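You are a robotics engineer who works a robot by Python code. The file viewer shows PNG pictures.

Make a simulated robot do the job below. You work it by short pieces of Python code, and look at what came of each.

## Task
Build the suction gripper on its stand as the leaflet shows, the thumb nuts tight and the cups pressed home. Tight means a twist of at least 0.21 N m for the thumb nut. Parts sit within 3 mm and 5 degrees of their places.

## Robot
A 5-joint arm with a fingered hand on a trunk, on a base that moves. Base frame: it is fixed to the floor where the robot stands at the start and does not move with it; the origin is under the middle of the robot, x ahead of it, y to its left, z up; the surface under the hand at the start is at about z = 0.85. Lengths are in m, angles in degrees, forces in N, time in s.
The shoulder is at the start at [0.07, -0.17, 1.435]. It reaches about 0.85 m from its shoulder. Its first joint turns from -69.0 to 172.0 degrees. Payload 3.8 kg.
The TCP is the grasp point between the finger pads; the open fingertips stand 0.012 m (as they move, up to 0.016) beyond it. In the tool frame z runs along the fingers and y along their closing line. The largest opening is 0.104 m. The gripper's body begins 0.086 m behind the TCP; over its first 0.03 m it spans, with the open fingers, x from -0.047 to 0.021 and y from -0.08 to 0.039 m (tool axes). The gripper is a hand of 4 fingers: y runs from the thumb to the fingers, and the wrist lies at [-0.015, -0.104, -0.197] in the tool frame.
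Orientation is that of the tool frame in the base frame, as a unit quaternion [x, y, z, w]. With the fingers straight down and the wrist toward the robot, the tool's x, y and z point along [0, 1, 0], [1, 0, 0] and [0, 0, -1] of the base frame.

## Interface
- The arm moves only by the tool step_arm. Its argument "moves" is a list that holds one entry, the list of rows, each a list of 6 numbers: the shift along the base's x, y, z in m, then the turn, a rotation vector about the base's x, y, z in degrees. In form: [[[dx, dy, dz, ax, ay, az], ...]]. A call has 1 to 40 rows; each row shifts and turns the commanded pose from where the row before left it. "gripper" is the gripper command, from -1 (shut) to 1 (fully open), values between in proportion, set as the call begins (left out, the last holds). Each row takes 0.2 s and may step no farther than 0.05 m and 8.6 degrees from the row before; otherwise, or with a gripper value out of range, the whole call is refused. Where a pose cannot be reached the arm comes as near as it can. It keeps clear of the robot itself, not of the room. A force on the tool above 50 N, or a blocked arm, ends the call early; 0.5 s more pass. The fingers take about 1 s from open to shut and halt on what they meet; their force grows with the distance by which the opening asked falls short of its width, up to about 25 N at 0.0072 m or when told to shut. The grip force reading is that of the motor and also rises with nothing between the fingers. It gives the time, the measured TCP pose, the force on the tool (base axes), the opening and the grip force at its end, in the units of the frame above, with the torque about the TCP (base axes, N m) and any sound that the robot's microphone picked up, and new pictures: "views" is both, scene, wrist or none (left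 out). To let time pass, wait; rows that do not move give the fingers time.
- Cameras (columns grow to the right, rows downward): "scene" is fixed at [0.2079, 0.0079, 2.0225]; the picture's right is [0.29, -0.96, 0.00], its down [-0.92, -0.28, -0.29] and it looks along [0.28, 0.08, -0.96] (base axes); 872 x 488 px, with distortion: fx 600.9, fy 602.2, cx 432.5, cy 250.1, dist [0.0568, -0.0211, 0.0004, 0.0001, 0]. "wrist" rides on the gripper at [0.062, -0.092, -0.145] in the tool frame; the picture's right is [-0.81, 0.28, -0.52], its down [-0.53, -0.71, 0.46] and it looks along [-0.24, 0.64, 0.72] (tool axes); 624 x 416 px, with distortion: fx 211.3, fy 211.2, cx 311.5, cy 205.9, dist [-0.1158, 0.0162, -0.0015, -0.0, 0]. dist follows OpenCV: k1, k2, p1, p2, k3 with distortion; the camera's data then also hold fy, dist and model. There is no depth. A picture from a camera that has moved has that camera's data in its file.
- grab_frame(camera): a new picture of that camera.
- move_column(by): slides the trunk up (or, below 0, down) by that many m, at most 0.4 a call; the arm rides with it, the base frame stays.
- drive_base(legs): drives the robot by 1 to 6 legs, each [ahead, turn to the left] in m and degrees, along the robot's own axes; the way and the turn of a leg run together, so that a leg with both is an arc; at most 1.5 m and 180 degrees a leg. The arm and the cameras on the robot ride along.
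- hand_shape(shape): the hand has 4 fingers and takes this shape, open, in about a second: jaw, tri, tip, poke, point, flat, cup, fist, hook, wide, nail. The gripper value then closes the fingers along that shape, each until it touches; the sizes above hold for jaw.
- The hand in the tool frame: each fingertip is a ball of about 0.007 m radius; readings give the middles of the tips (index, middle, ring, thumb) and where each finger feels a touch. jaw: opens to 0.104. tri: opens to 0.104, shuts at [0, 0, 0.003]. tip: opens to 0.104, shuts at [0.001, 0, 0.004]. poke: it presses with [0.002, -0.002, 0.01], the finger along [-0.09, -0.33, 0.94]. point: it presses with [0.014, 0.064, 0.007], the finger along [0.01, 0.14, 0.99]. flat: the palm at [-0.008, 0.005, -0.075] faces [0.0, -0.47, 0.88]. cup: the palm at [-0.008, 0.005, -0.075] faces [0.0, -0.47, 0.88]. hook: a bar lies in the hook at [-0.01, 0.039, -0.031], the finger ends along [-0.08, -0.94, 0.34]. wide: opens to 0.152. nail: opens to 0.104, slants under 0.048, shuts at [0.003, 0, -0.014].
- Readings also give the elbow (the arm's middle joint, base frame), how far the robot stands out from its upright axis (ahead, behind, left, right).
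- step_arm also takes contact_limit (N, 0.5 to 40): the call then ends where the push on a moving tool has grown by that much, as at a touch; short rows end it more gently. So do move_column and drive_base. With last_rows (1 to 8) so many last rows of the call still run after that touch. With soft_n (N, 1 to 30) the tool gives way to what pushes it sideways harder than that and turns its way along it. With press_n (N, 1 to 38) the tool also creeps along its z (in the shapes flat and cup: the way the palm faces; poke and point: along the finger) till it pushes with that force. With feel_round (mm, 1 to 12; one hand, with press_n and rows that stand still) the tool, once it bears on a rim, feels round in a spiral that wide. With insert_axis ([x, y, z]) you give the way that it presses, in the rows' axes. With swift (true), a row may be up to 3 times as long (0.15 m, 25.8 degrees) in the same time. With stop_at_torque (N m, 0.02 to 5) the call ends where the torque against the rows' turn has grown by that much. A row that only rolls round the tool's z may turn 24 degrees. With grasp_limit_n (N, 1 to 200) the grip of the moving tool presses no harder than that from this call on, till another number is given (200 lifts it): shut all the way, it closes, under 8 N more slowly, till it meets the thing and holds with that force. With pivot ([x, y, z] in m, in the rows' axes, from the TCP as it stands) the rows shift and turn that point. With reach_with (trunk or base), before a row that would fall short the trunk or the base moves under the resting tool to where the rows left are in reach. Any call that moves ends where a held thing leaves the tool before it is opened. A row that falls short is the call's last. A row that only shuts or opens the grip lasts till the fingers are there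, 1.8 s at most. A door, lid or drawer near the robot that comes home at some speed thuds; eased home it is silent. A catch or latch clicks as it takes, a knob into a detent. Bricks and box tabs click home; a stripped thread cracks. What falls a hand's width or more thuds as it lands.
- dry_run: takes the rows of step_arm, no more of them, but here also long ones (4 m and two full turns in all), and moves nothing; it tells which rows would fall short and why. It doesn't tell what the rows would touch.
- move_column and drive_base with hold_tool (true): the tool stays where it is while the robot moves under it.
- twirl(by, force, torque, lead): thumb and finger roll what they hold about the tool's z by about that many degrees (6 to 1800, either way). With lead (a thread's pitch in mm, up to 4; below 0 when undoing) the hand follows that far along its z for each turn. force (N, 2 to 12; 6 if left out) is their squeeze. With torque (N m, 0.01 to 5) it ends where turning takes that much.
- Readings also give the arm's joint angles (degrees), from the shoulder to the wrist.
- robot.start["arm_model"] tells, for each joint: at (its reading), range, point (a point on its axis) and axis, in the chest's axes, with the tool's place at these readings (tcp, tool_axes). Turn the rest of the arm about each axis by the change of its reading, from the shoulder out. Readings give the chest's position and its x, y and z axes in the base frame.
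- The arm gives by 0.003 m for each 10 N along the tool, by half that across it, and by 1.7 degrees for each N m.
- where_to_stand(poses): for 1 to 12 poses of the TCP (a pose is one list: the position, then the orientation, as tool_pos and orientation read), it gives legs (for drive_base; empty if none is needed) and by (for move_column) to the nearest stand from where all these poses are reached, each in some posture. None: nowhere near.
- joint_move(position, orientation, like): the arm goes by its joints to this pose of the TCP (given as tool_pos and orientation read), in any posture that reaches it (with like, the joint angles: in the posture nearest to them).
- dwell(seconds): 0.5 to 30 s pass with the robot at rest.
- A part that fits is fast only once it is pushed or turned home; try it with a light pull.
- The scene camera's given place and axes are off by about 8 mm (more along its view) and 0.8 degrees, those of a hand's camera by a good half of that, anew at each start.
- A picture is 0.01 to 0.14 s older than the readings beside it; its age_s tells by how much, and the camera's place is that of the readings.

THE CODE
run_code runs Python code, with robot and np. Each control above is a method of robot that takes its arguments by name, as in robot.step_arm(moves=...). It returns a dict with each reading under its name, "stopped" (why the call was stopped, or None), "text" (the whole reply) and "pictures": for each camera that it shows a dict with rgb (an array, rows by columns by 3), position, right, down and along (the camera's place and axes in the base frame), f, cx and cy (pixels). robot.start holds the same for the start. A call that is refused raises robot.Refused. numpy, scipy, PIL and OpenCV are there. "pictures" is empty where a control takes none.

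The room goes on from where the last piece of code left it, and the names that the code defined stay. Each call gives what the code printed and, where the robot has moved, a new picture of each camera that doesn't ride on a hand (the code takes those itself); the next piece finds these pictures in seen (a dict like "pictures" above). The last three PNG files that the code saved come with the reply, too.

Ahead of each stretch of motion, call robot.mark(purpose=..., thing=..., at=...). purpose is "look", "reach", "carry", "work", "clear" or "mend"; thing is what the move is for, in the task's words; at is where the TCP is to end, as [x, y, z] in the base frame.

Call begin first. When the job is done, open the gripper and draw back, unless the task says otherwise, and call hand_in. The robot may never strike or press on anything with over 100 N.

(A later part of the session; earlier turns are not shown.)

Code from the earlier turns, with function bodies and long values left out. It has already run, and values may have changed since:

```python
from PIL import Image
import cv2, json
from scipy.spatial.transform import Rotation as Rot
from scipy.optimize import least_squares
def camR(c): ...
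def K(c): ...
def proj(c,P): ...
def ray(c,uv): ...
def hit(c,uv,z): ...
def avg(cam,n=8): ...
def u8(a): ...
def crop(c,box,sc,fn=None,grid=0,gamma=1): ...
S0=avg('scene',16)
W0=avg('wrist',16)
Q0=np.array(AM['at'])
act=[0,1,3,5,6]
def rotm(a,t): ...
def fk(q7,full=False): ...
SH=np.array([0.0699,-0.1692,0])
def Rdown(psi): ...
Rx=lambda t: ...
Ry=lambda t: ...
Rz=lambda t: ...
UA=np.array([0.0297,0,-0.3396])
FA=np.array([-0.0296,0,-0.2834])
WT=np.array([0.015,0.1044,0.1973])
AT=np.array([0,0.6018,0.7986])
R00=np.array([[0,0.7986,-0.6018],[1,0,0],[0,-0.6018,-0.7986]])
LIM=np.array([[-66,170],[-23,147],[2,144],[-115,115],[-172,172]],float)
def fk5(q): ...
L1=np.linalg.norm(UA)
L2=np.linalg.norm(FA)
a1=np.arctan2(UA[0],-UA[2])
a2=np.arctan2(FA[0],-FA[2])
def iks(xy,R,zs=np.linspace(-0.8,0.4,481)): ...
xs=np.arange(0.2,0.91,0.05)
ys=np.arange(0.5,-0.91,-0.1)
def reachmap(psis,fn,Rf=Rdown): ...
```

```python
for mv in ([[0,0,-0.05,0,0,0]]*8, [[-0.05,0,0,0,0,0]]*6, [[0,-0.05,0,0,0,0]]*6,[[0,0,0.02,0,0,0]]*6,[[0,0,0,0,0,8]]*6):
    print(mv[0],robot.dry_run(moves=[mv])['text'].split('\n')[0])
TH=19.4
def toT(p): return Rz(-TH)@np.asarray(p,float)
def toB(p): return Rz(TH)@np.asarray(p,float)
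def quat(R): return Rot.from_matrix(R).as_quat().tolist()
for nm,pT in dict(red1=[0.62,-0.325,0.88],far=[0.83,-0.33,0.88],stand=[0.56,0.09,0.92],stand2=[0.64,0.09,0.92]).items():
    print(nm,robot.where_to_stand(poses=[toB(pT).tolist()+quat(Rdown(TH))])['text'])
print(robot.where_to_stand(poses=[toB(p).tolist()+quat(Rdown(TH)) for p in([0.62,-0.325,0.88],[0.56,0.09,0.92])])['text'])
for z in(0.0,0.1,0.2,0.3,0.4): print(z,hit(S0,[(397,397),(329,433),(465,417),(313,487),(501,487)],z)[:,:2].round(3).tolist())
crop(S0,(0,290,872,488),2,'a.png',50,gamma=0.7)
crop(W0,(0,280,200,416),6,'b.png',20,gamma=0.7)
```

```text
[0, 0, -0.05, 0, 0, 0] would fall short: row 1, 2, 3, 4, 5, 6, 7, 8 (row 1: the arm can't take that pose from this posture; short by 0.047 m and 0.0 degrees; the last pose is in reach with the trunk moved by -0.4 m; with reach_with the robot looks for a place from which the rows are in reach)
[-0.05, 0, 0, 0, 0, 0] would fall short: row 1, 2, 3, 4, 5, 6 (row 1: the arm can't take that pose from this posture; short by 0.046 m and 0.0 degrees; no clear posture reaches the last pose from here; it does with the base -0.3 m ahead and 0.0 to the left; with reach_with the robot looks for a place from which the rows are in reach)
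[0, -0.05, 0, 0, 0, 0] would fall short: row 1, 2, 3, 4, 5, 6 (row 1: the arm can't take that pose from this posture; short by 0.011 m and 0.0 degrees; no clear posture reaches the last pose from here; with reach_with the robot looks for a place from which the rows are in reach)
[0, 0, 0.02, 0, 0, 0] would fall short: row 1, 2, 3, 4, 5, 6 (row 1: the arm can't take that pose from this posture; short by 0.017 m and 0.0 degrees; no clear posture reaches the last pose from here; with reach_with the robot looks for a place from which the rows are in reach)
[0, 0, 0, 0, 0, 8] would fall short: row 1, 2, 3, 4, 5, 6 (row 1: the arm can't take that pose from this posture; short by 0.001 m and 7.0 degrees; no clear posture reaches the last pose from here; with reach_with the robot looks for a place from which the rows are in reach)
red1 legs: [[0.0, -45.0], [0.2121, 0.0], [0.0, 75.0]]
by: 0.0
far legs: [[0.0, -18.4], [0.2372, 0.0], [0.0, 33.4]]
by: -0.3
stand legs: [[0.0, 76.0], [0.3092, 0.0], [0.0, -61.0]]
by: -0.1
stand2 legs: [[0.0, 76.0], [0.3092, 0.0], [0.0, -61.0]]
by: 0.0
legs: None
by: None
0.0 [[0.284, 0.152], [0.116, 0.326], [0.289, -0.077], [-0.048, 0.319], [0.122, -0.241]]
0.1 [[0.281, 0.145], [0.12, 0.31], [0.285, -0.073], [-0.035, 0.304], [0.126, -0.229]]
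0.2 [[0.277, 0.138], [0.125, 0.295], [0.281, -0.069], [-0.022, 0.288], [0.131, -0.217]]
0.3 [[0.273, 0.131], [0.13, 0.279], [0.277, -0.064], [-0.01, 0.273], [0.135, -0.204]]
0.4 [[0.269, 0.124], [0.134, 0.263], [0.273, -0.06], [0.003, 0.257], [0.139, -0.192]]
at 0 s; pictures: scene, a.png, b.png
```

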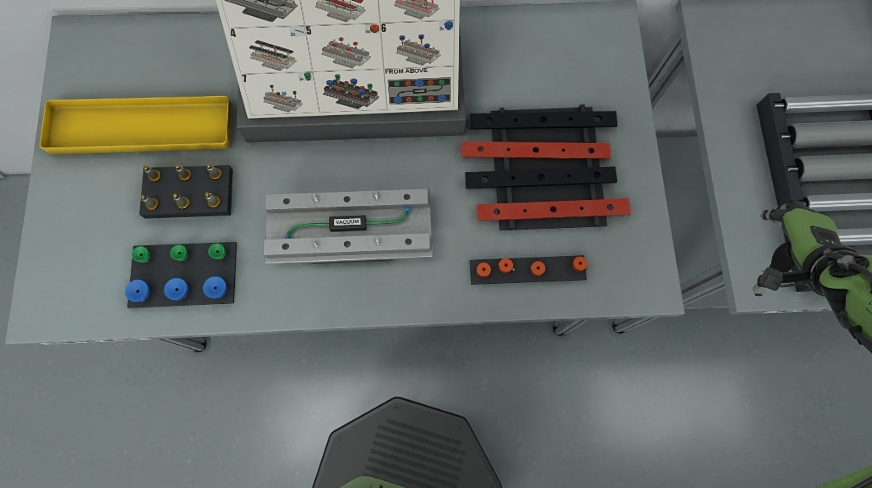

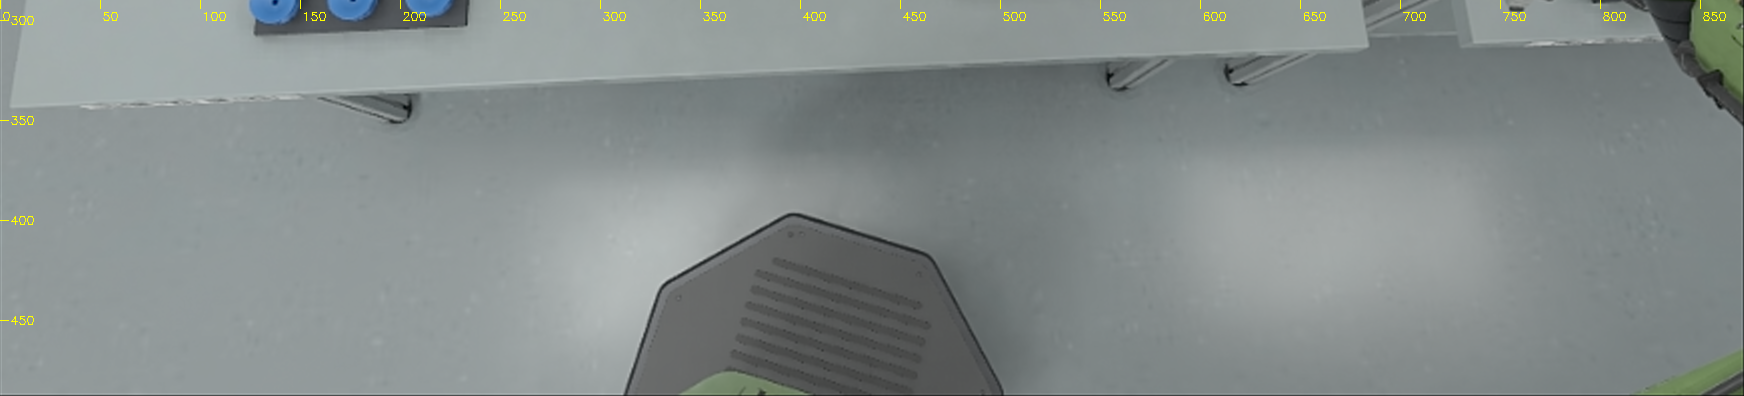

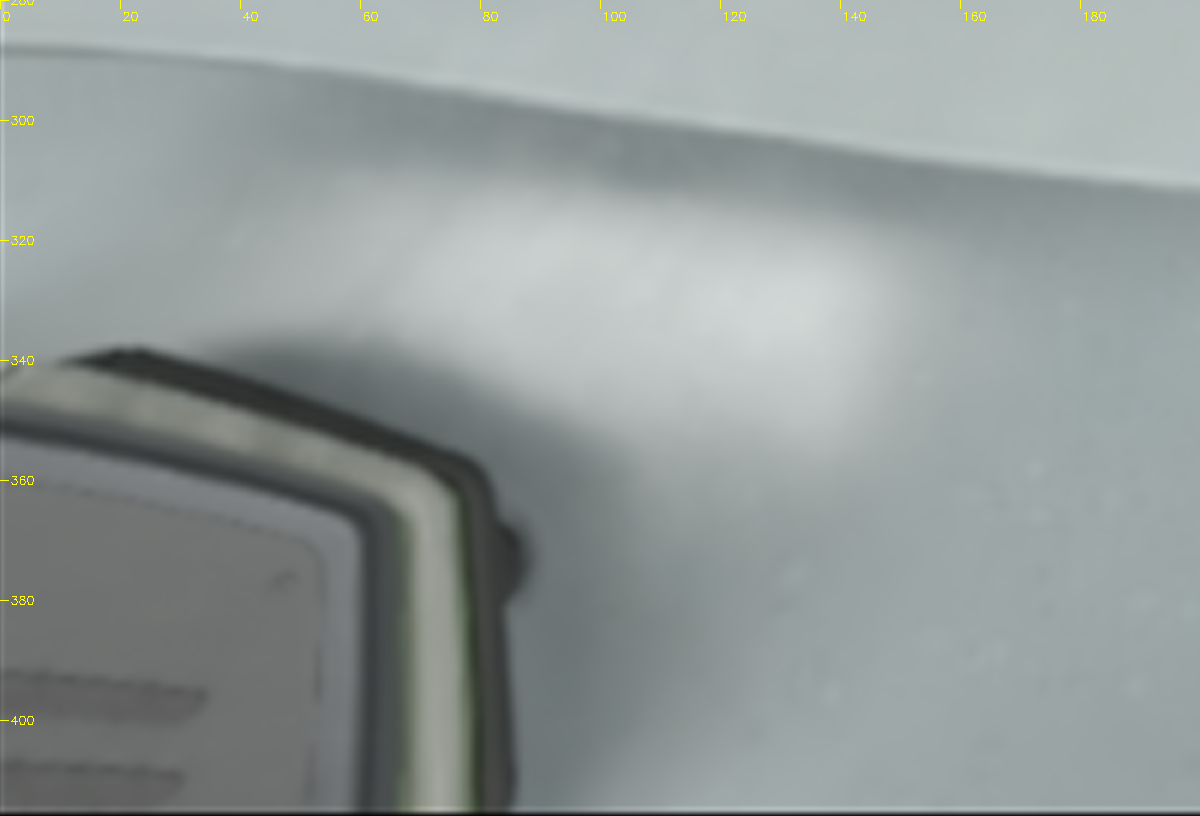

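```python
def reachmap(psis,fn,Rf=Rdown,xs=np.arange(0.7,-0.21,-0.05),ys=np.arange(-0.2,-0.96,-0.05)):
    tiles=[]
    for psi in psis:
        im=np.full((len(xs)*26+40,len(ys)*30+40,3),255,np.uint8)
        cv2.putText(im,'psi %d'%psi,(5,14),0,0.5,(0,0,0),1)
        for j,y in enumerate(ys): cv2.putText(im,'%d'%round(y*100),(42+j*30,34),0,0.35,(0,0,200),1)
        for i,x in enumerate(xs):
            cv2.putText(im,'%d'%round(x*100),(5,56+i*26),0,0.4,(0,0,200),1)
            for j,y in enumerate(ys):
                s=sorted(iks([x,y],Rf(psi)),key=lambda t:t[0])
                if s:
                    z,q=s[0]; m=np.min(np.r_[q-LIM[:,0],LIM[:,1]-q])
                    col=(170,255,170) if m>10 else (255,230,150)
                    if z>-0.05: col=(220,220,220)
                    cv2.rectangle(im,(40+j*30,40+i*26),(69+j*30,65+i*26),col,-1)
                    cv2.putText(im,'%d'%round(-z*100),(44+j*30,51+i*26),0,0.38,(0,0,0),1)
                    cv2.putText(im,'%d'%round(q[1]),(44+j*30,63+i*26),0,0.33,(200,0,0),1)
        tiles.append(im)
    Image.fromarray(np.vstack([np.hstack(tiles[i:i+3]) for i in range(0,len(tiles),3)])).save(fn)
reachmap([-10,-30,-50,-70,-90,-110],'a.png')
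```

```text
at 0 s; pictures: a.png
```

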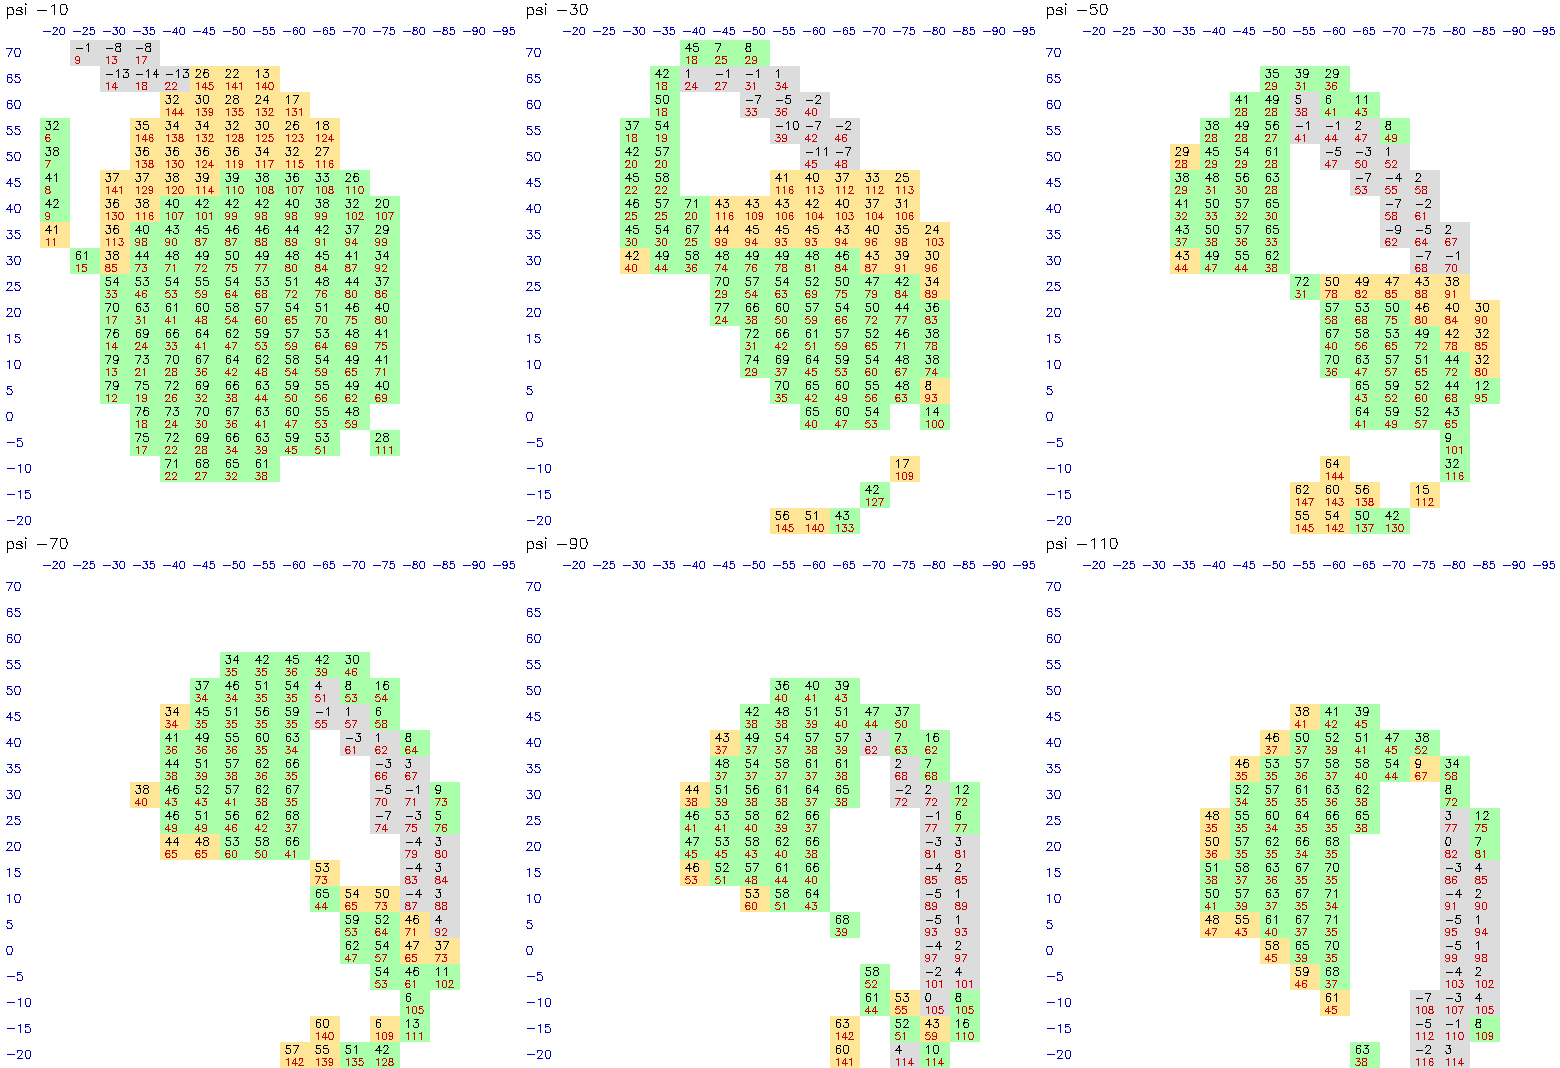

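```python
def tri(obs):
    A=np.zeros((3,3)); b=np.zeros(3); L=[]
    for c,uv in obs:
        d=ray(c,uv)[0]; M=np.eye(3)-np.outer(d,d); A+=M; b+=M@c['position']; L.append((M,c['position']))
    P=np.linalg.solve(A,b); return P,[round(float(np.linalg.norm(M@(P-p))),4) for M,p in L]
pairs={'r1L':((496.3,211),(65.6,158.2)),'r1C':((552.8,208.7),(130,177)),'r1R':((609.6,206.5),(189.4,193.8)),
'b1C':((540.6,176.5),(134.5,147.2)),'r2L':((480.2,148.7),(92.8,108.4)),'r2C':((535.4,149.4),(145.3,128.8)),'r2R':((590.6,150),(195,148)),'b2C':((542.8,119),(165.8,112.8)),
'nut2':((505.6,264.6),(29,211.2)),'nut3':((537.7,267.6),(71.9,226)),'nut4':((580,262.9),(127.4,235)),'trayFR':((586.3,279.2),(132,256.3)),'rackFL':((499,230),(61.5,179)),'rackFR':((606.7,225.4),(181.5,210.8)),'tabFR':((684,314.3),(228.5,313.5))}
for k,(a,b) in pairs.items():
    P,e=tri([(S0,a),(W0,b)]); print(k,toT(P),e)
for k,uv in dict(legL=(198,348),legR=(559,332),legN=(617,329)).items(): print(k,toT(hit(S0,uv,0.0)))
holesS=[(286,200.7),(346.5,198.6),(406.4,196.4),(285,246.1),(346.8,243.5),(408,241.3)]
for z in(0.9,0.92,0.94):
    H=np.array([toT(p) for p in hit(S0,holesS,z)]); print(z,H[:,:2].round(4).tolist())
```

```text
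r1L [ 0.6229 -0.2099  0.8422] [0.0137, 0.0137]
r1C [ 0.6277 -0.3293  0.8319] [0.013, 0.013]
r1R [ 0.6364 -0.4539  0.8129] [0.0115, 0.0115]
b1C [ 0.7017 -0.3089  0.8365] [0.0117, 0.0117]
r2L [ 0.7714 -0.1845  0.8379] [0.0119, 0.0119]
r2C [ 0.7701 -0.3047  0.8293] [0.0109, 0.0109]
r2R [ 0.7722 -0.4279  0.8157] [0.009, 0.009]
b2C [ 0.8429 -0.3268  0.8326] [0.0093, 0.0093]
nut2 [ 0.5022 -0.2214  0.8528] [0.0148, 0.0148]
nut3 [ 0.4938 -0.2857  0.8507] [0.0149, 0.0149]
nut4 [ 0.5021 -0.3726  0.844 ] [0.0146, 0.0146]
trayFR [ 0.4709 -0.3879  0.8255] [0.0158, 0.0158]
rackFL [ 0.5864 -0.2156  0.8243] [0.0141, 0.0141]
rackFR [ 0.5971 -0.4478  0.7985] [0.013, 0.013]
tabFR [ 0.3887 -0.5723  0.846 ] [0.0171, 0.0171]
legL [0.5079 0.7052 0.    ]
legR [ 0.5081 -0.501   0.    ]
legN [ 0.5106 -0.696   0.    ]
0.9 [[0.6551, 0.2115], [0.6547, 0.0913], [0.6544, -0.0286], [0.5604, 0.2109], [0.5606, 0.0908], [0.56, -0.0289]]
0.92 [[0.647, 0.2067], [0.6466, 0.0885], [0.6463, -0.0292], [0.5539, 0.206], [0.5541, 0.0881], [0.5535, -0.0295]]
0.94 [[0.6389, 0.2018], [0.6385, 0.0858], [0.6382, -0.0298], [0.5475, 0.2012], [0.5477, 0.0854], [0.5471, -0.0301]]
at 0 s; pictures: none, as the robot has not moved
```

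```python
def moved(c,ang,dz=0):
    R=Rz(ang); o=dict(c)
    for k in('position','right','down','along'): o[k]=R@c[k]
    o['position']=o['position']+[0,0,dz]; return o
im=u8(W0['rgb']).copy(); im=cv2.resize(im,None,fx=2,fy=2)
Lf=np.array([[0.82,0.33,0.93],[0.82,-0.10,0.93],[0.96,-0.10,1.22],[0.96,0.33,1.22]])
for ang,col in((35,(255,0,0)),(45,(0,0,255)),(55,(255,0,255)),(65,(0,0,0))):
    c=moved(W0,ang)
    for i in range(4):
        pts=np.array([toB(Lf[i]+(Lf[(i+1)%4]-Lf[i])*t) for t in np.linspace(0,1,12)])
        cv2.polylines(im,[(proj(c,pts)*2).astype(np.int32)],False,col,1)
Image.fromarray(im).save('a.png')
def jac6(q):
    p,R,_,_=fk5(q); J=np.zeros((6,6))
    for i in range(5):
        d=np.array(q,float); d[i]+=0.01; p2,R2,_,_=fk5(d)
        J[:3,i]=(p2-p)/np.radians(0.01); J[3:,i]=Rot.from_matrix(R2@R.T).as_rotvec()/np.radians(0.01)
    J[2,5]=1; return J
def constraint(q):
    J=jac6(q)[:,:5]; u,s,vt=np.linalg.svd(J); w=u[:,5]; w=w/np.linalg.norm(w[:3]); w=w*np.sign(w[2]+1e-9)
    return np.r_[w[:3],w[3:]*17.45]  # mm per mm, mm per deg
for psi,xy in((-100,(0.33,-0.55)),(-100,(0.36,-0.62)),(-100,(0.38,-0.68)),(-90,(0.33,-0.45)),(-90,(0.33,-0.53)),(-90,(0.42,-0.68)),(-50,(0.45,-0.4)),(-50,(0.55,-0.5)),(0,(0.45,-0.4))):
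    for z,q in iks(xy,Rdown(psi)):
        if z<-0.1: print(psi,xy,round(z,3),q.round(0),fk5(q)[2].round(2),constraint(q).round(2))
```

```text
-100 (0.33, -0.55) -0.587 [ -3.  36.  70. -73. 100.] [ 0.08 -0.37 -0.27] [-0.52 -0.47  0.72  9.27 -2.03  0.25]
-100 (0.36, -0.62) -0.589 [ 12.  38.  45. -60.  91.] [ 0.15 -0.38 -0.26] [-0.68 -0.04  0.73  7.07 -3.31  1.2 ]
-100 (0.38, -0.68) -0.549 [ 27.  42.  25. -52.  80.] [ 0.21 -0.4  -0.21] [-0.65  0.46  0.6   1.84 -3.03  1.48]
-90 (0.33, -0.45) -0.493 [-14.  38. 106. -95.  99.] [ 0.03 -0.38 -0.27] [-0.37 -0.74  0.56  7.95 -0.58  0.46]
-90 (0.33, -0.53) -0.577 [ -9.  37.  79. -72.  96.] [ 0.06 -0.38 -0.27] [-0.38 -0.59  0.71  9.67 -0.65  0.48]
-90 (0.42, -0.68) -0.529 [ 32.  42.  22. -47.  70.] [ 0.23 -0.39 -0.2 ] [-0.67  0.48  0.56  1.47 -2.8   1.57]
-50 (0.45, -0.4) -0.483 [ -2.  31. 101. -76.  58.] [ 0.09 -0.34 -0.29] [-0.26 -0.84  0.48  8.86  1.03  3.35]
-50 (0.55, -0.5) -0.56 [ 26.  27.  44. -44.  44.] [ 0.23 -0.33 -0.26] [-0.6  -0.59  0.54 10.39 -1.31  5.27]
0 (0.45, -0.4) -0.373 [-53. 115. 110. -20. 115.] [ 0.2  -0.48  0.06] [-0.5  -0.22  0.84 -0.39  2.27 -0.43]
at 0 s; pictures: a.png
```

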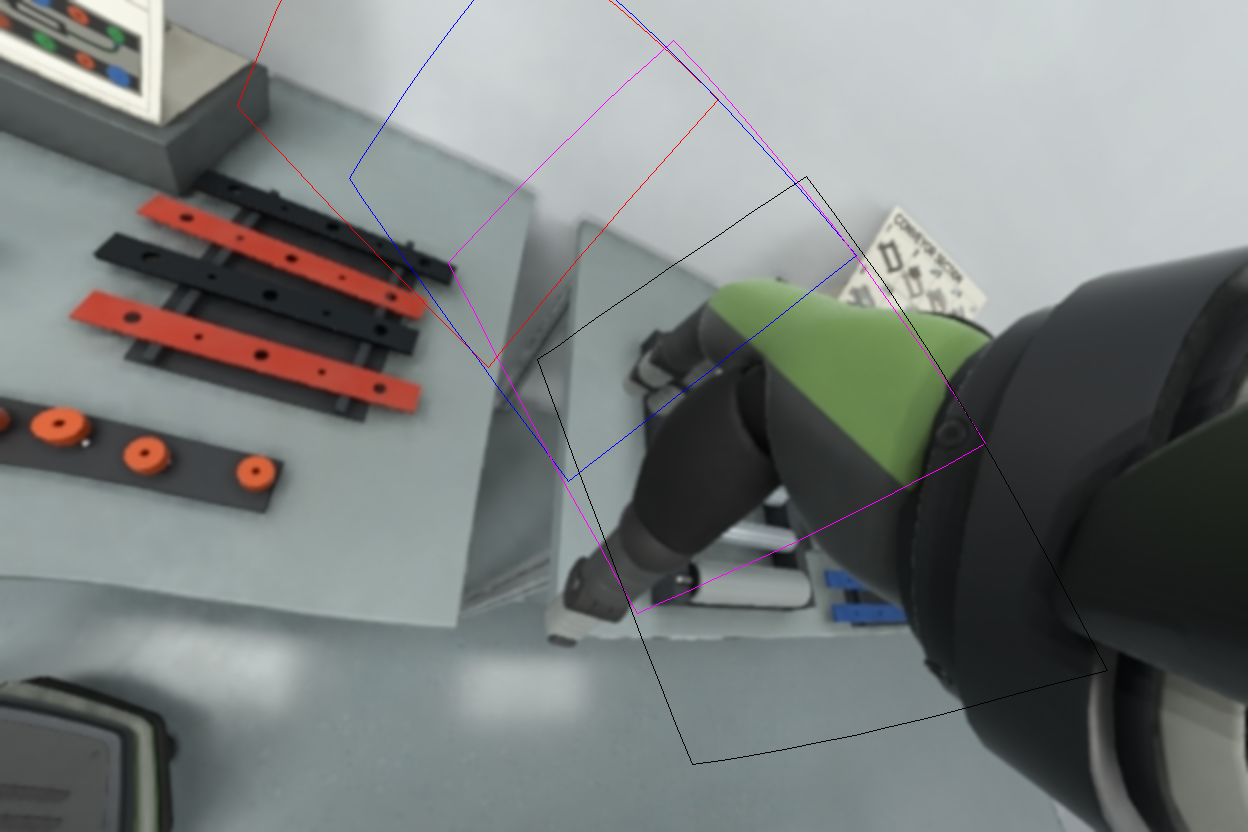

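```python
ST=dict(robot.start); VIEWS={}
def rep(r,extra=()):
    global ST
    if 'tool_pos' in r: ST=r
    R=Rot.from_quat(r['orientation']).as_matrix(); RT=Rz(-TH)@R
    e=Rot.from_matrix(RT@Rdown(np.degrees(np.arctan2(RT[1,1],RT[0,1]))).T).as_rotvec(degrees=True)
    print('t%.1f'%r['t'],'T',toT(r['tool_pos']),'yaw %.2f'%np.degrees(np.arctan2(RT[1,1],RT[0,1])),'tilt',e[:2].round(2),'F',toT(r['ft_force']).round(1),'M',toT(r['ft_torque']).round(2),'w',r['gripper_width'],'gf',r['finger_force'],'stop',r['stopped'])
    print('   q',np.array(r['joint angles'])[act],'base',r['robot x, y, heading'],'chest',r['chest position'],{k:v for k,v in r.items() if k not in KN})
    return r
KN=set(robot.start.keys())|{'text','pictures'}
def look(name,n=8):
    c=avg('wrist',n); c['st']={k:v for k,v in ST.items() if k not in('pictures',)}; VIEWS[name]=c; return c
W0['st']={k:v for k,v in robot.start.items() if k!='pictures'}; VIEWS['w0']=W0
robot.mark(purpose='reach',thing='first red bar (passing the leaflet)',at=toB([0.62,-0.33,0.95]).tolist())
r=rep(robot.drive_base(legs=[[0,53]])); print(r['text'])
print({a:b for a,b in r['pictures']['scene'].items() if a!='rgb'})
c=look('w1',16); print({a:b for a,b in c.items() if a not in('rgb','st')})
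crop(c,(0,0,624,416),2,'a.png',50)
crop(c,(190,0,480,240),5,'b.png',50)
```

```text
t3.0 T [ 0.71   -0.0251  1.152 ] yaw 33.40 tilt [0.07 0.09] F [ 0.5 -1.1 -0.3] M [ 0.05 -0.01  0.01] w 0.1038 gf 0.1 stop None
   q [-52.9 137.   89.    1.  137. ] base [-0.0009, 0.0011, 52.7] chest [-0.0004, -0.0019, 1.435] {}
t: 3.0
tool_pos: [0.678, 0.2122, 1.152]
orientation: [0.319, 0.948, 0.0, -0.001]
ft_force: [0.8, -0.9, -0.3]
ft_torque: [0.05, 0.01, 0.01]
gripper_width: 0.1038
finger_force: 0.1
shape: jaw
fingertips: [[0.0054, 0.0576, 0.003], [-0.0105, 0.0593, 0.0042], [-0.0281, 0.0595, 0.0006], [0.0003, -0.0587, 0.0024]]
joint angles: [-52.9, 137.0, 0.0, 89.0, 0.0, 1.0, 137.0]
elbow: [0.4909, -0.0153, 1.5588]
trunk travel left (down, up): [-0.887, 0.053]
robot x, y, heading: [-0.0009, 0.0011, 52.7]
stands out: [0.657, 0.272, 0.309, 0.487]
chest position: [-0.0004, -0.0019, 1.435]
chest axes: [[0.6069, 0.7947, 0.0003], [-0.7947, 0.6069, 0.0006], [0.0003, -0.0006, 1.0]]
{'position': array([0.2079, 0.0079, 2.0225]), 'right': array([ 0.2917, -0.9565,  0.    ]), 'down': array([-0.9151, -0.279 , -0.2911]), 'along': array([ 0.2784,  0.0849, -0.9567]), 'f': 600.9, 'cx': 432.5, 'cy': 250.1, 'fy': 602.2, 'dist': array([ 0.0568, -0.0211,  0.0004,  0.0001,  0.    ]), 'model': 'radial', 'age_s': 0.093}
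{'position': array([0.5729, 0.1767, 1.2967]), 'right': array([ 0.8125, -0.2731,  0.5149]), 'down': array([-0.0103, -0.89  , -0.4558]), 'along': array([ 0.5829,  0.365 , -0.726 ]), 'f': 211.3, 'cx': 311.5, 'cy': 205.9, 'fy': 211.2, 'dist': array([-0.1158,  0.0162, -0.0015, -0.    ,  0.    ]), 'model': 'radial', 'age_s': 0.015}
at 3 s; pictures: scene, a.png, b.png
```

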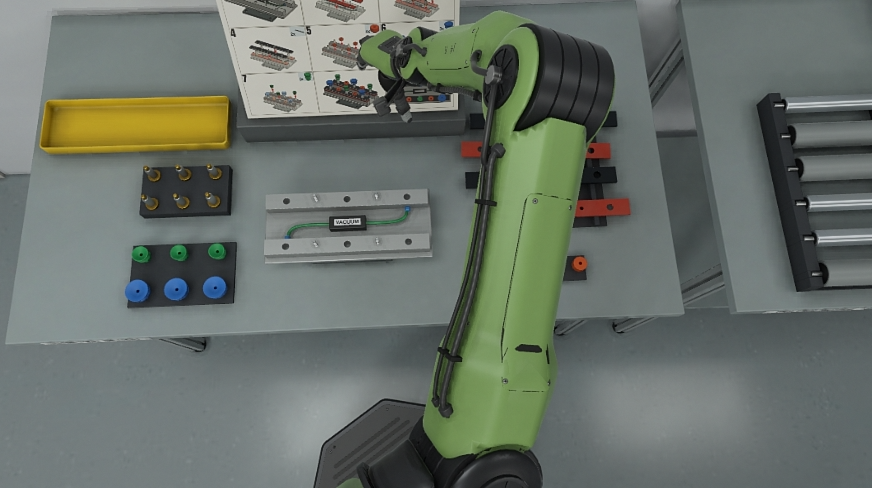

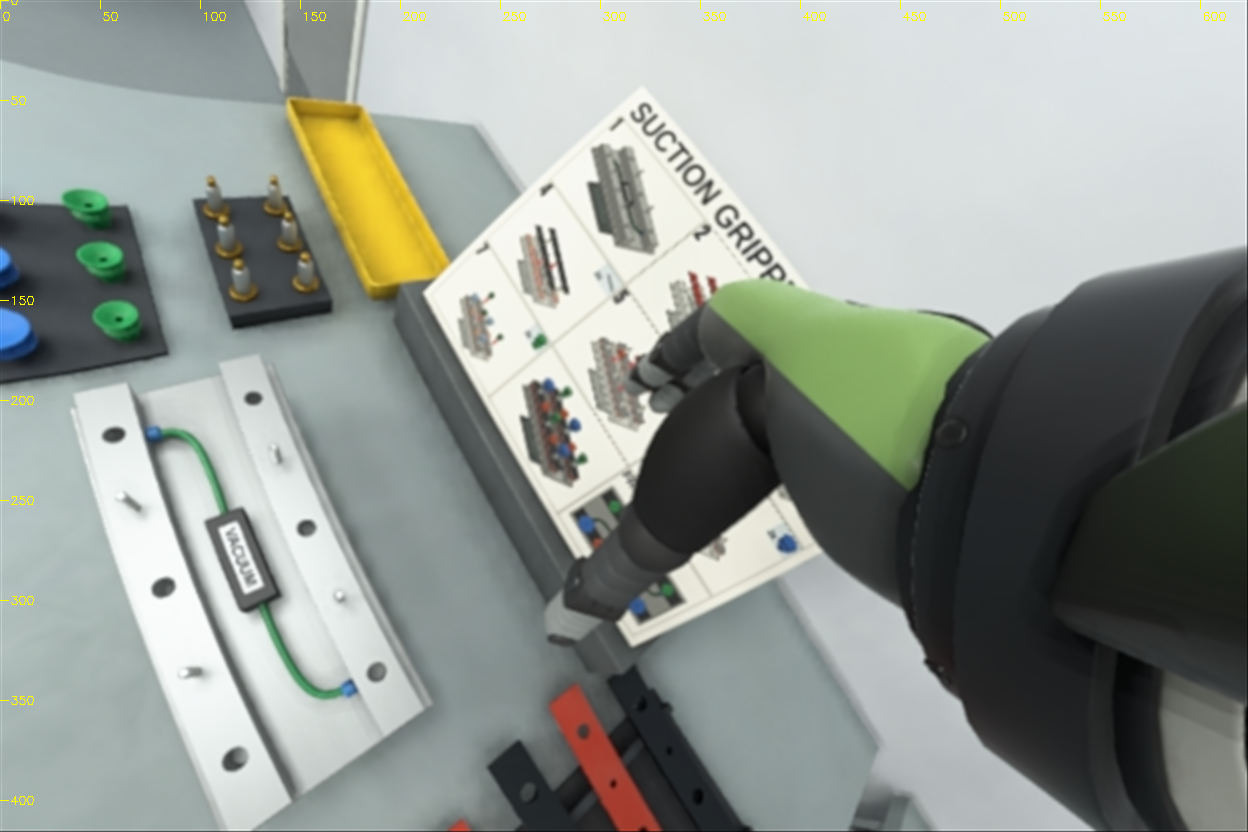

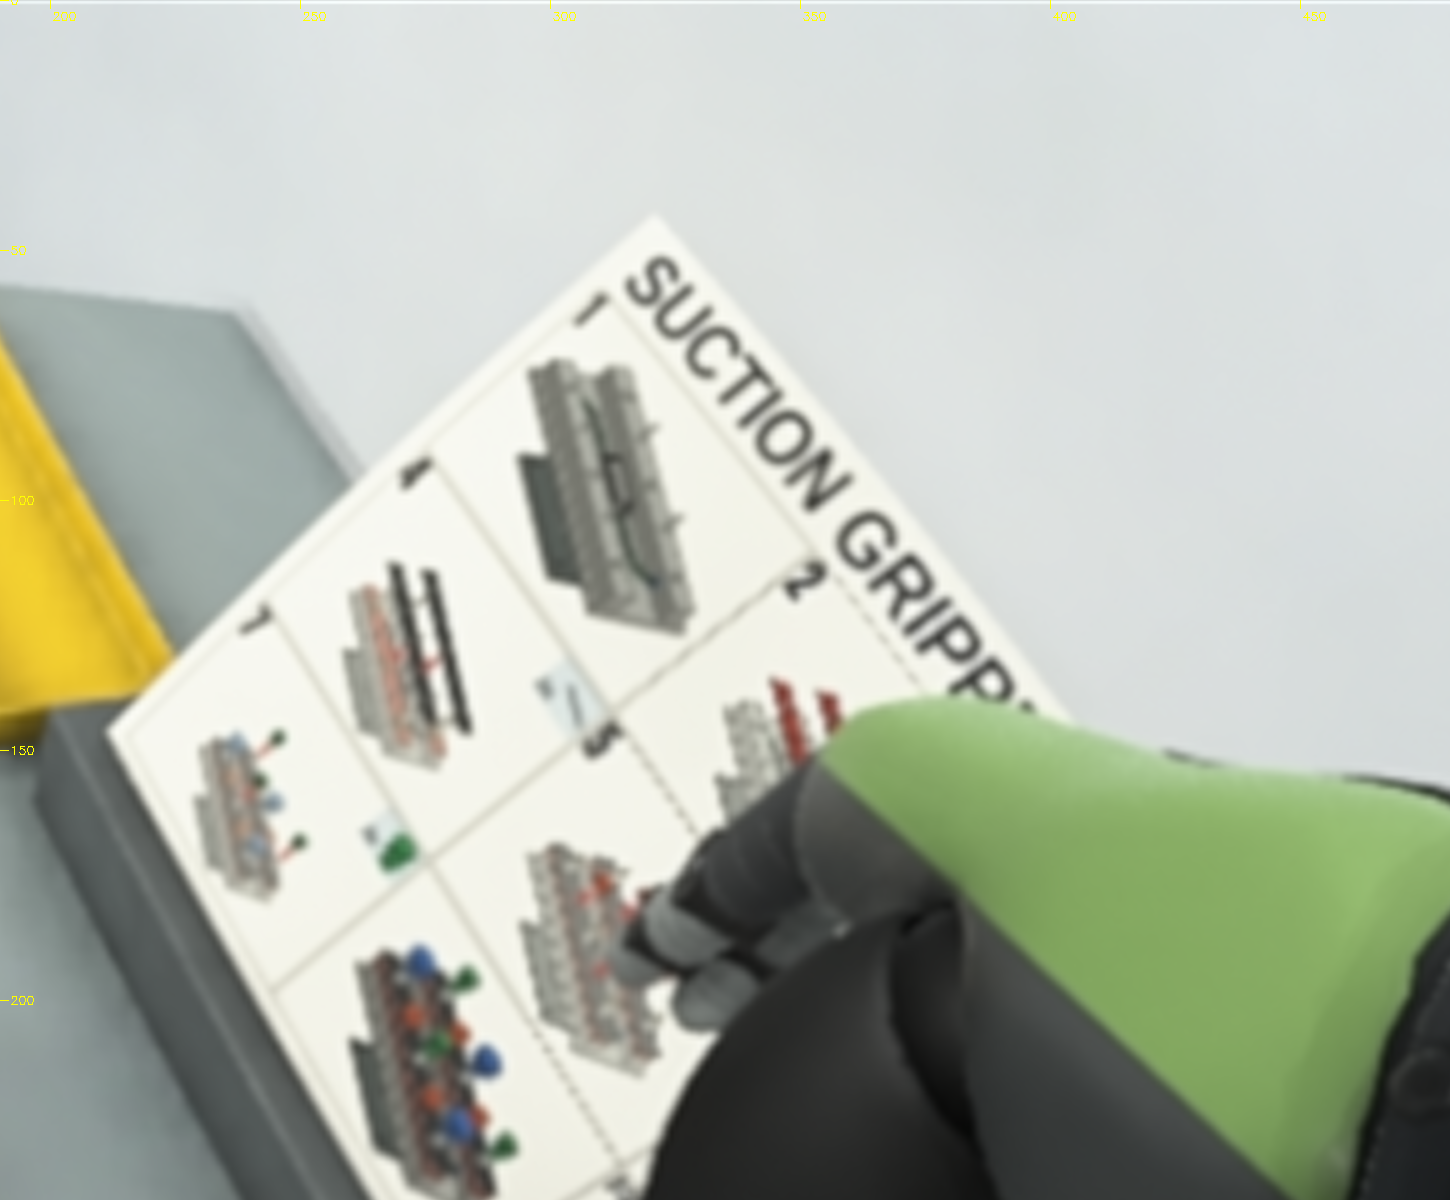

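```python
c=VIEWS['w1']
crop(c,(20,170,230,416),5,'a.png',10)
crop(c,(0,40,230,200),6,'b.png',10)
crop(c,(210,310,460,416),6,'c.png',10,gamma=0.7)
```

```text
at 3 s; pictures: a.png, b.png, c.png
```

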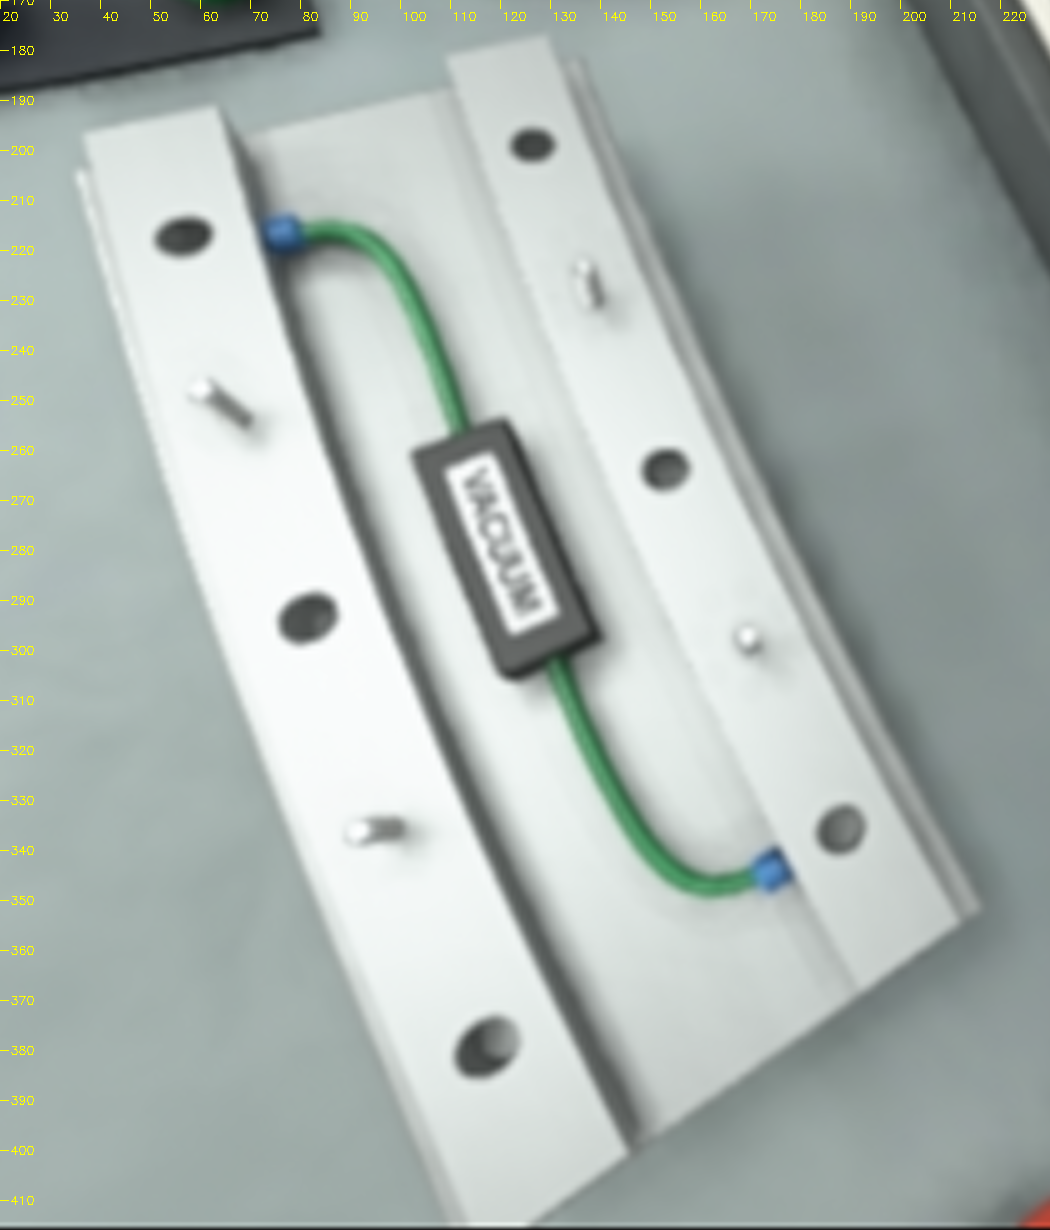

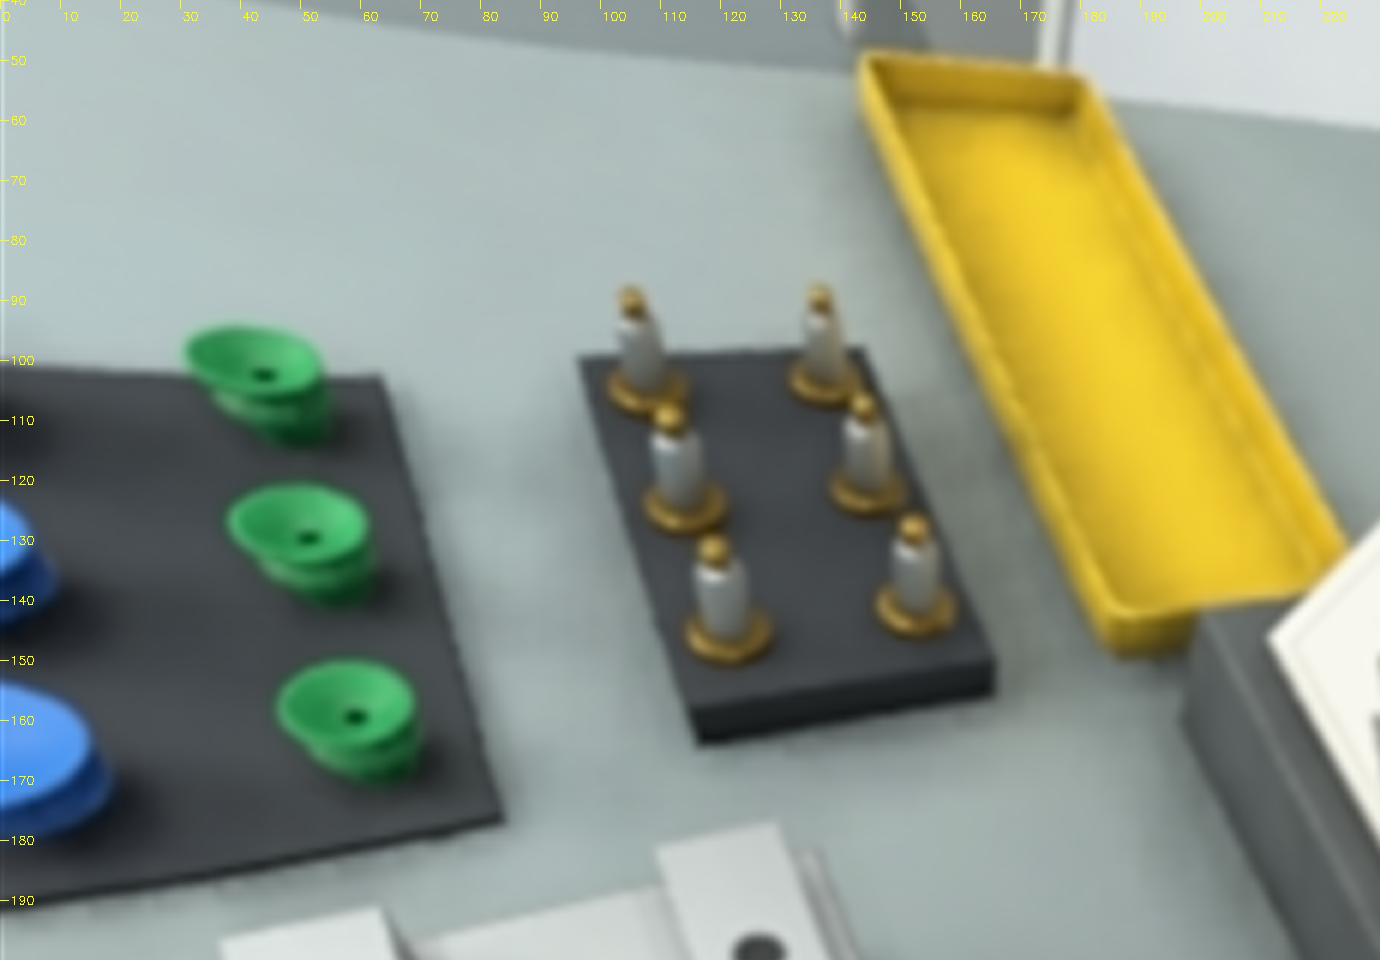

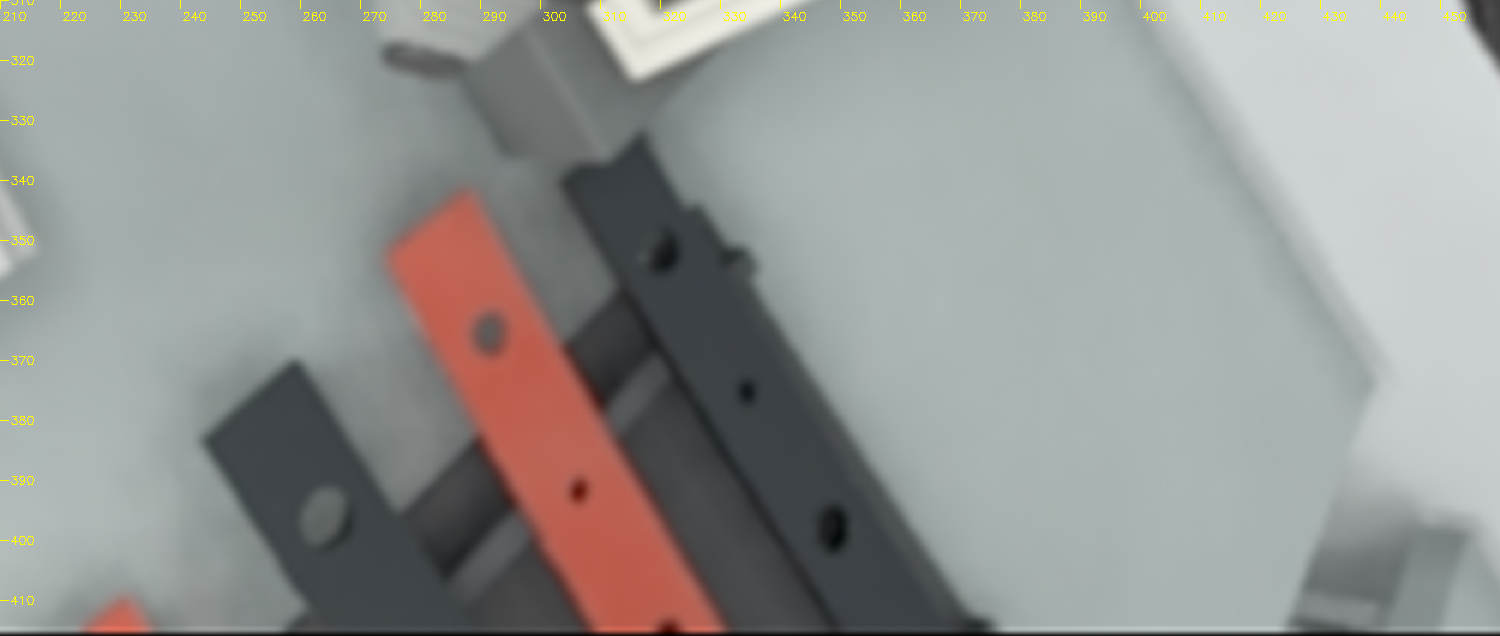

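```python
VIEWS['S']=S0
OBS={}
def add(v,d):
    for k,uv in d.items(): OBS.setdefault(k,{})[v]=np.array(uv,float)
for k,(a,b) in pairs.items(): add('S',{k:a}); add('w0',{k:b})
del OBS['tabFR']
add('S',dict(zip(['hFL','hFC','hFR','hNL','hNC','hNR'],holesS)))
add('w1',dict(hFL=(126.5,198.9),hFC=(153,263.8),hFR=(188,335.8),hNL=(56.7,217.1),hNC=(81.5,293.5),hNR=(117.4,379.3),
 g1=(44,102.4),g2=(51.4,129.6),g3=(59.3,159.4),cupTrayFR=(84,176.7),blkNR=(115.7,157.6),blkFR=(165.6,149.5),blkNL=(96.3,99.5),
 r2L=(291.5,365.6),r2l=(306.4,391.7),b2C=(348.8,398),b2l=(334.4,375.2),b1L=(264,396),r2cFL=(288.2,340.8),r2cNL=(274,352.6),b1cFL=(259.6,369.6),b1cNL=(243.3,383.3),
 sNLt=(105,90),sNCt=(111.5,109.3),sNRt=(118.8,131.6),sFLt=(136.5,89.5),sFCt=(143.8,107.6),sFRt=(152.2,128),tNL=(60,247.8),tNR=(91.3,336.4),tFL=(136.6,223.8),tFR=(169.6,297.4),leafBR=(316,323.6),leafBL=(211.2,146.4),vacFL=(121.4,253.6),vacNL=(102.3,260.4),vacFR=(140.4,297)))
add('S',dict(g1=(140.7,254.2),g2=(179,252.6),g3=(217,251.1),cupTrayFR=(236.4,241.6),blkNR=(226.8,211),blkFR=(228.8,164.5),blkNL=(139,214.3),r2l=(507.9,149),b2l=(515.3,119.4),b1L=(484.7,178.8),
 r2cFL=(460.8,141.4),r2cNL=(461,156.4),b1cFL=(464.7,171.8),b1cNL=(465.5,187.3),sNLt=(143.2,196.5),sNCt=(175,195.3),sNRt=(206.8,194.3),sFLt=(145.5,167.7),sFCt=(177,166.8),sFRt=(208.5,165.7),
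 tNL=(314.6,241.5),tNR=(376.7,238.8),tFL=(313.8,194.9),tFR=(375.8,193.2),leafBR=(457.7,109.6),leafBL=(248.3,118.6),vacFL=(328.6,216),vacNL=(328.6,229),vacFR=(365.3,214.6)))
add('w0',dict(r2l=(119.6,118.6),b2l=(141.8,103.6),b1L=(75.2,127.8),r2cFL=(79.3,96),r2cNL=(67.6,105.6),b1cFL=(57.8,115.7),b1cNL=(46,126.5),leafBR=(80,62.5)))
CAL=dict(w=np.zeros(6),s=np.zeros(6))
def adj(c,d):
    R=camR(c); o=dict(c); o['position']=c['position']+R.T@d[:3]
    R2=Rot.from_rotvec(d[3:]).as_matrix()@R; o['right'],o['down'],o['along']=R2; return o
def cam(v):
    c=VIEWS[v] if isinstance(v,str) else v
    if c['f']>400: return adj(c,CAL['s'])
    return adj(c,CAL['w'])
PT={}
def bundle(same=[],verbose=True,sp=0.0008,sr=0.08):
    keys=[k for k in OBS if len(OBS[k])>=2]; vs=sorted({v for k in keys for v in OBS[k]}); wv=[v for v in vs if v!='S']
    P0=np.array([tri([(cam(v),uv) for v,uv in OBS[k].items()])[0] for k in keys])
    idx={v:[i for i,k in enumerate(keys) if v in OBS[k]] for v in vs}; UV={v:np.array([OBS[keys[i]][v] for i in idx[v]]) for v in vs}
    def f(x,show=False):
        dw=x[:6]; ds=x[6:12]; dv=x[12:12+6*len(wv)].reshape(-1,6); P=x[12+6*len(wv):].reshape(-1,3); out=[]
        for v in vs:
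            c=adj(VIEWS[v],ds) if v=='S' else adj(VIEWS[v],dw+dv[wv.index(v)])
            e=proj(c,P[idx[v]])-UV[v]; out.append(e.ravel()/0.25)
            if show: print(v,'rms %.2f'%np.sqrt((e**2).mean()),[(keys[idx[v][i]],e[i].round(1).tolist()) for i in np.where(np.abs(e).max(1)>0.7)[0]])
        out+= [dw/np.r_[[0.003]*3,[np.radians(0.4)]*3],ds/np.r_[[0.008]*3,[np.radians(0.8)]*3],(dv/np.r_[[sp]*3,[np.radians(sr)]*3]).ravel()]
        for g in same:
            z=np.array([P[keys.index(k),2] for k in g if k in keys]); out.append((z-z.mean())/0.0003)
        return np.concatenate(out)
    x0=np.r_[CAL['w'],CAL['s'],np.zeros(6*len(wv)),P0.ravel()]
    s=least_squares(f,x0,loss='soft_l1',f_scale=2,x_scale=0.001); x=s.x; f(x,verbose)
    CAL['w']=x[:6]; CAL['s']=x[6:12]; P=x[12+6*len(wv):].reshape(-1,3)
    sd=np.sqrt(np.diag(np.linalg.inv(s.jac.T@s.jac)))
    for k,p in zip(keys,P): PT[k]=p
    for i,v in enumerate(wv): VIEWS[v]['dv']=x[12+6*i:18+6*i]
    if verbose:
        print('w',x[:3]*1e3,np.degrees(x[3:6]),'sd',sd[:3]*1e3,np.degrees(sd[3:6])); print('s',x[6:9]*1e3,np.degrees(x[9:12]))
    return keys,sd[12+6*len(wv):].reshape(-1,3)
SAME=[['hFL','hFC','hFR','hNL','hNC','hNR'],['r1L','r1C','r1R','r2L','r2C','r2R','r2l','r2cFL','r2cNL'],['b1C','b2C','b2l','b1L','b1cFL','b1cNL'],['g1','g2','g3'],['sNLt','sNCt','sNRt','sFLt','sFCt','sFRt'],['tNL','tNR','tFL','tFR'],['blkNR','blkFR','blkNL'],['vacFL','vacNL','vacFR'],['leafBR','leafBL']]
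keys,sd=bundle(SAME)
for k,s_ in zip(keys,sd): print(k,(toT(PT[k])*1e3).round(1),(s_*1e3).round(1))
```

```text
S rms 0.19 [('r2cFL', [0.1, -0.8]), ('tNL', [-1.1, -0.2])]
w0 rms 0.14 []
w1 rms 0.14 []
w [ 1.9495  0.6483 -0.0966] [-0.3592  0.393  -0.0112] sd [2.7536 2.5446 2.9781] [0.1967 0.1799 0.1891]
s [5.2533 7.8495 3.3445] [ 1.1163 -0.4667  0.1929]
r1L [ 592.6 -222.1  870.1] [3.4 2.8 4. ]
r1C [ 593.  -336.8  870. ] [3.6 2.9 4. ]
r1R [ 593.2 -451.6  870. ] [3.9 3.3 4. ]
b1C [ 661.9 -317.2  874.5] [3.9 3.1 4. ]
r2L [ 730.6 -198.5  870.1] [4.  3.2 4. ]
r2C [ 724.4 -312.9  870. ] [4.2 3.4 4. ]
r2R [ 718.3 -427.1  870. ] [4.5 3.6 4. ]
b2C [ 790.9 -333.3  874.5] [4.6 3.6 4. ]
nut2 [ 479.6 -232.2  874.4] [2.9 2.4 4.1]
nut3 [ 471.2 -294.6  874.3] [2.9 2.5 4.1]
nut4 [ 477.6 -378.2  874.5] [3.2 2.7 4.2]
trayFR [ 448.9 -392.7  853.1] [3.1 2.7 4.3]
rackFL [ 558.1 -227.5  852.3] [3.2 2.7 4.2]
rackFR [ 559.1 -446.7  852.3] [3.8 3.2 4.4]
hFL [607.1 186.5 932.3] [3.2 3.2 3.9]
hFC [607.4  71.6 932.3] [3.2 2.9 4. ]
hFR [607.5 -43.3 932.3] [3.2 2.7 3.9]
hNL [516.9 186.5 932.3] [2.9 2.8 3.9]
hNC [517.3  71.3 932.3] [2.8 2.5 4. ]
hNR [517.5 -43.8 932.3] [2.8 2.4 3.9]
g1 [527.1 473.6 879.8] [3.6 4.3 4.2]
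g2 [527.3 401.5 879.8] [3.4 3.9 4.2]
g3 [527.7 329.3 879.8] [3.2 3.5 4.2]
cupTrayFR [553.2 300.8 855.1] [3.3 3.6 4.4]
blkNR [613.5 317.4 872.6] [3.5 3.8 4.3]
blkFR [711.5 317.9 872.7] [3.9 4.3 4.3]
blkNL [611.8 487.5 872.6] [3.9 4.7 4.3]
r2l [ 727.8 -255.9  870.1] [4.1 3.3 4. ]
b2l [ 792.2 -275.9  874.5] [4.5 3.6 4. ]
b1L [ 661.7 -202.5  874.5] [3.7 3.  4. ]
r2cFL [ 750.6 -159.2  869.9] [4.1 3.3 4. ]
r2cNL [ 715.4 -157.7  869.9] [3.9 3.2 4. ]
b1cFL [ 678.2 -162.7  874.4] [3.7 3.  4. ]
b1cNL [ 644.7 -162.6  874.2] [3.5 2.9 4. ]
sNLt [630.8 461.1 917.5] [3.8 4.5 4. ]
sNCt [631.2 401.9 917.6] [3.7 4.2 4. ]
sNRt [631.3 341.6 917.5] [3.6 3.9 4. ]
sFLt [690.6 461.5 917.4] [4.  4.8 4. ]
sFCt [690.7 401.9 917.5] [3.9 4.5 4. ]
sFRt [691.1 341.6 917.5] [3.8 4.2 4. ]
tNL [516.9 129.2 956.2] [2.8 2.7 3.9]
tNR [517.   13.7 956.2] [2.7 2.4 3.9]
tFL [607.5 129.4 956.1] [3.2 3.  3.9]
tFR [607.9  13.7 956. ] [3.1 2.8 3.9]
leafBR [ 792.5 -152.5  924.6] [4.3 3.4 3.9]
leafBL [786.6 266.7 924.7] [4.1 4.3 3.9]
vacFL [575.1 106.2 925. ] [3.  2.9 4. ]
vacNL [549.9 106.3 924.9] [2.9 2.7 4. ]
vacFR [575.9  36.3 925. ] [3.  2.7 4. ]
at 3 s; pictures: none, as the robot has not moved
```

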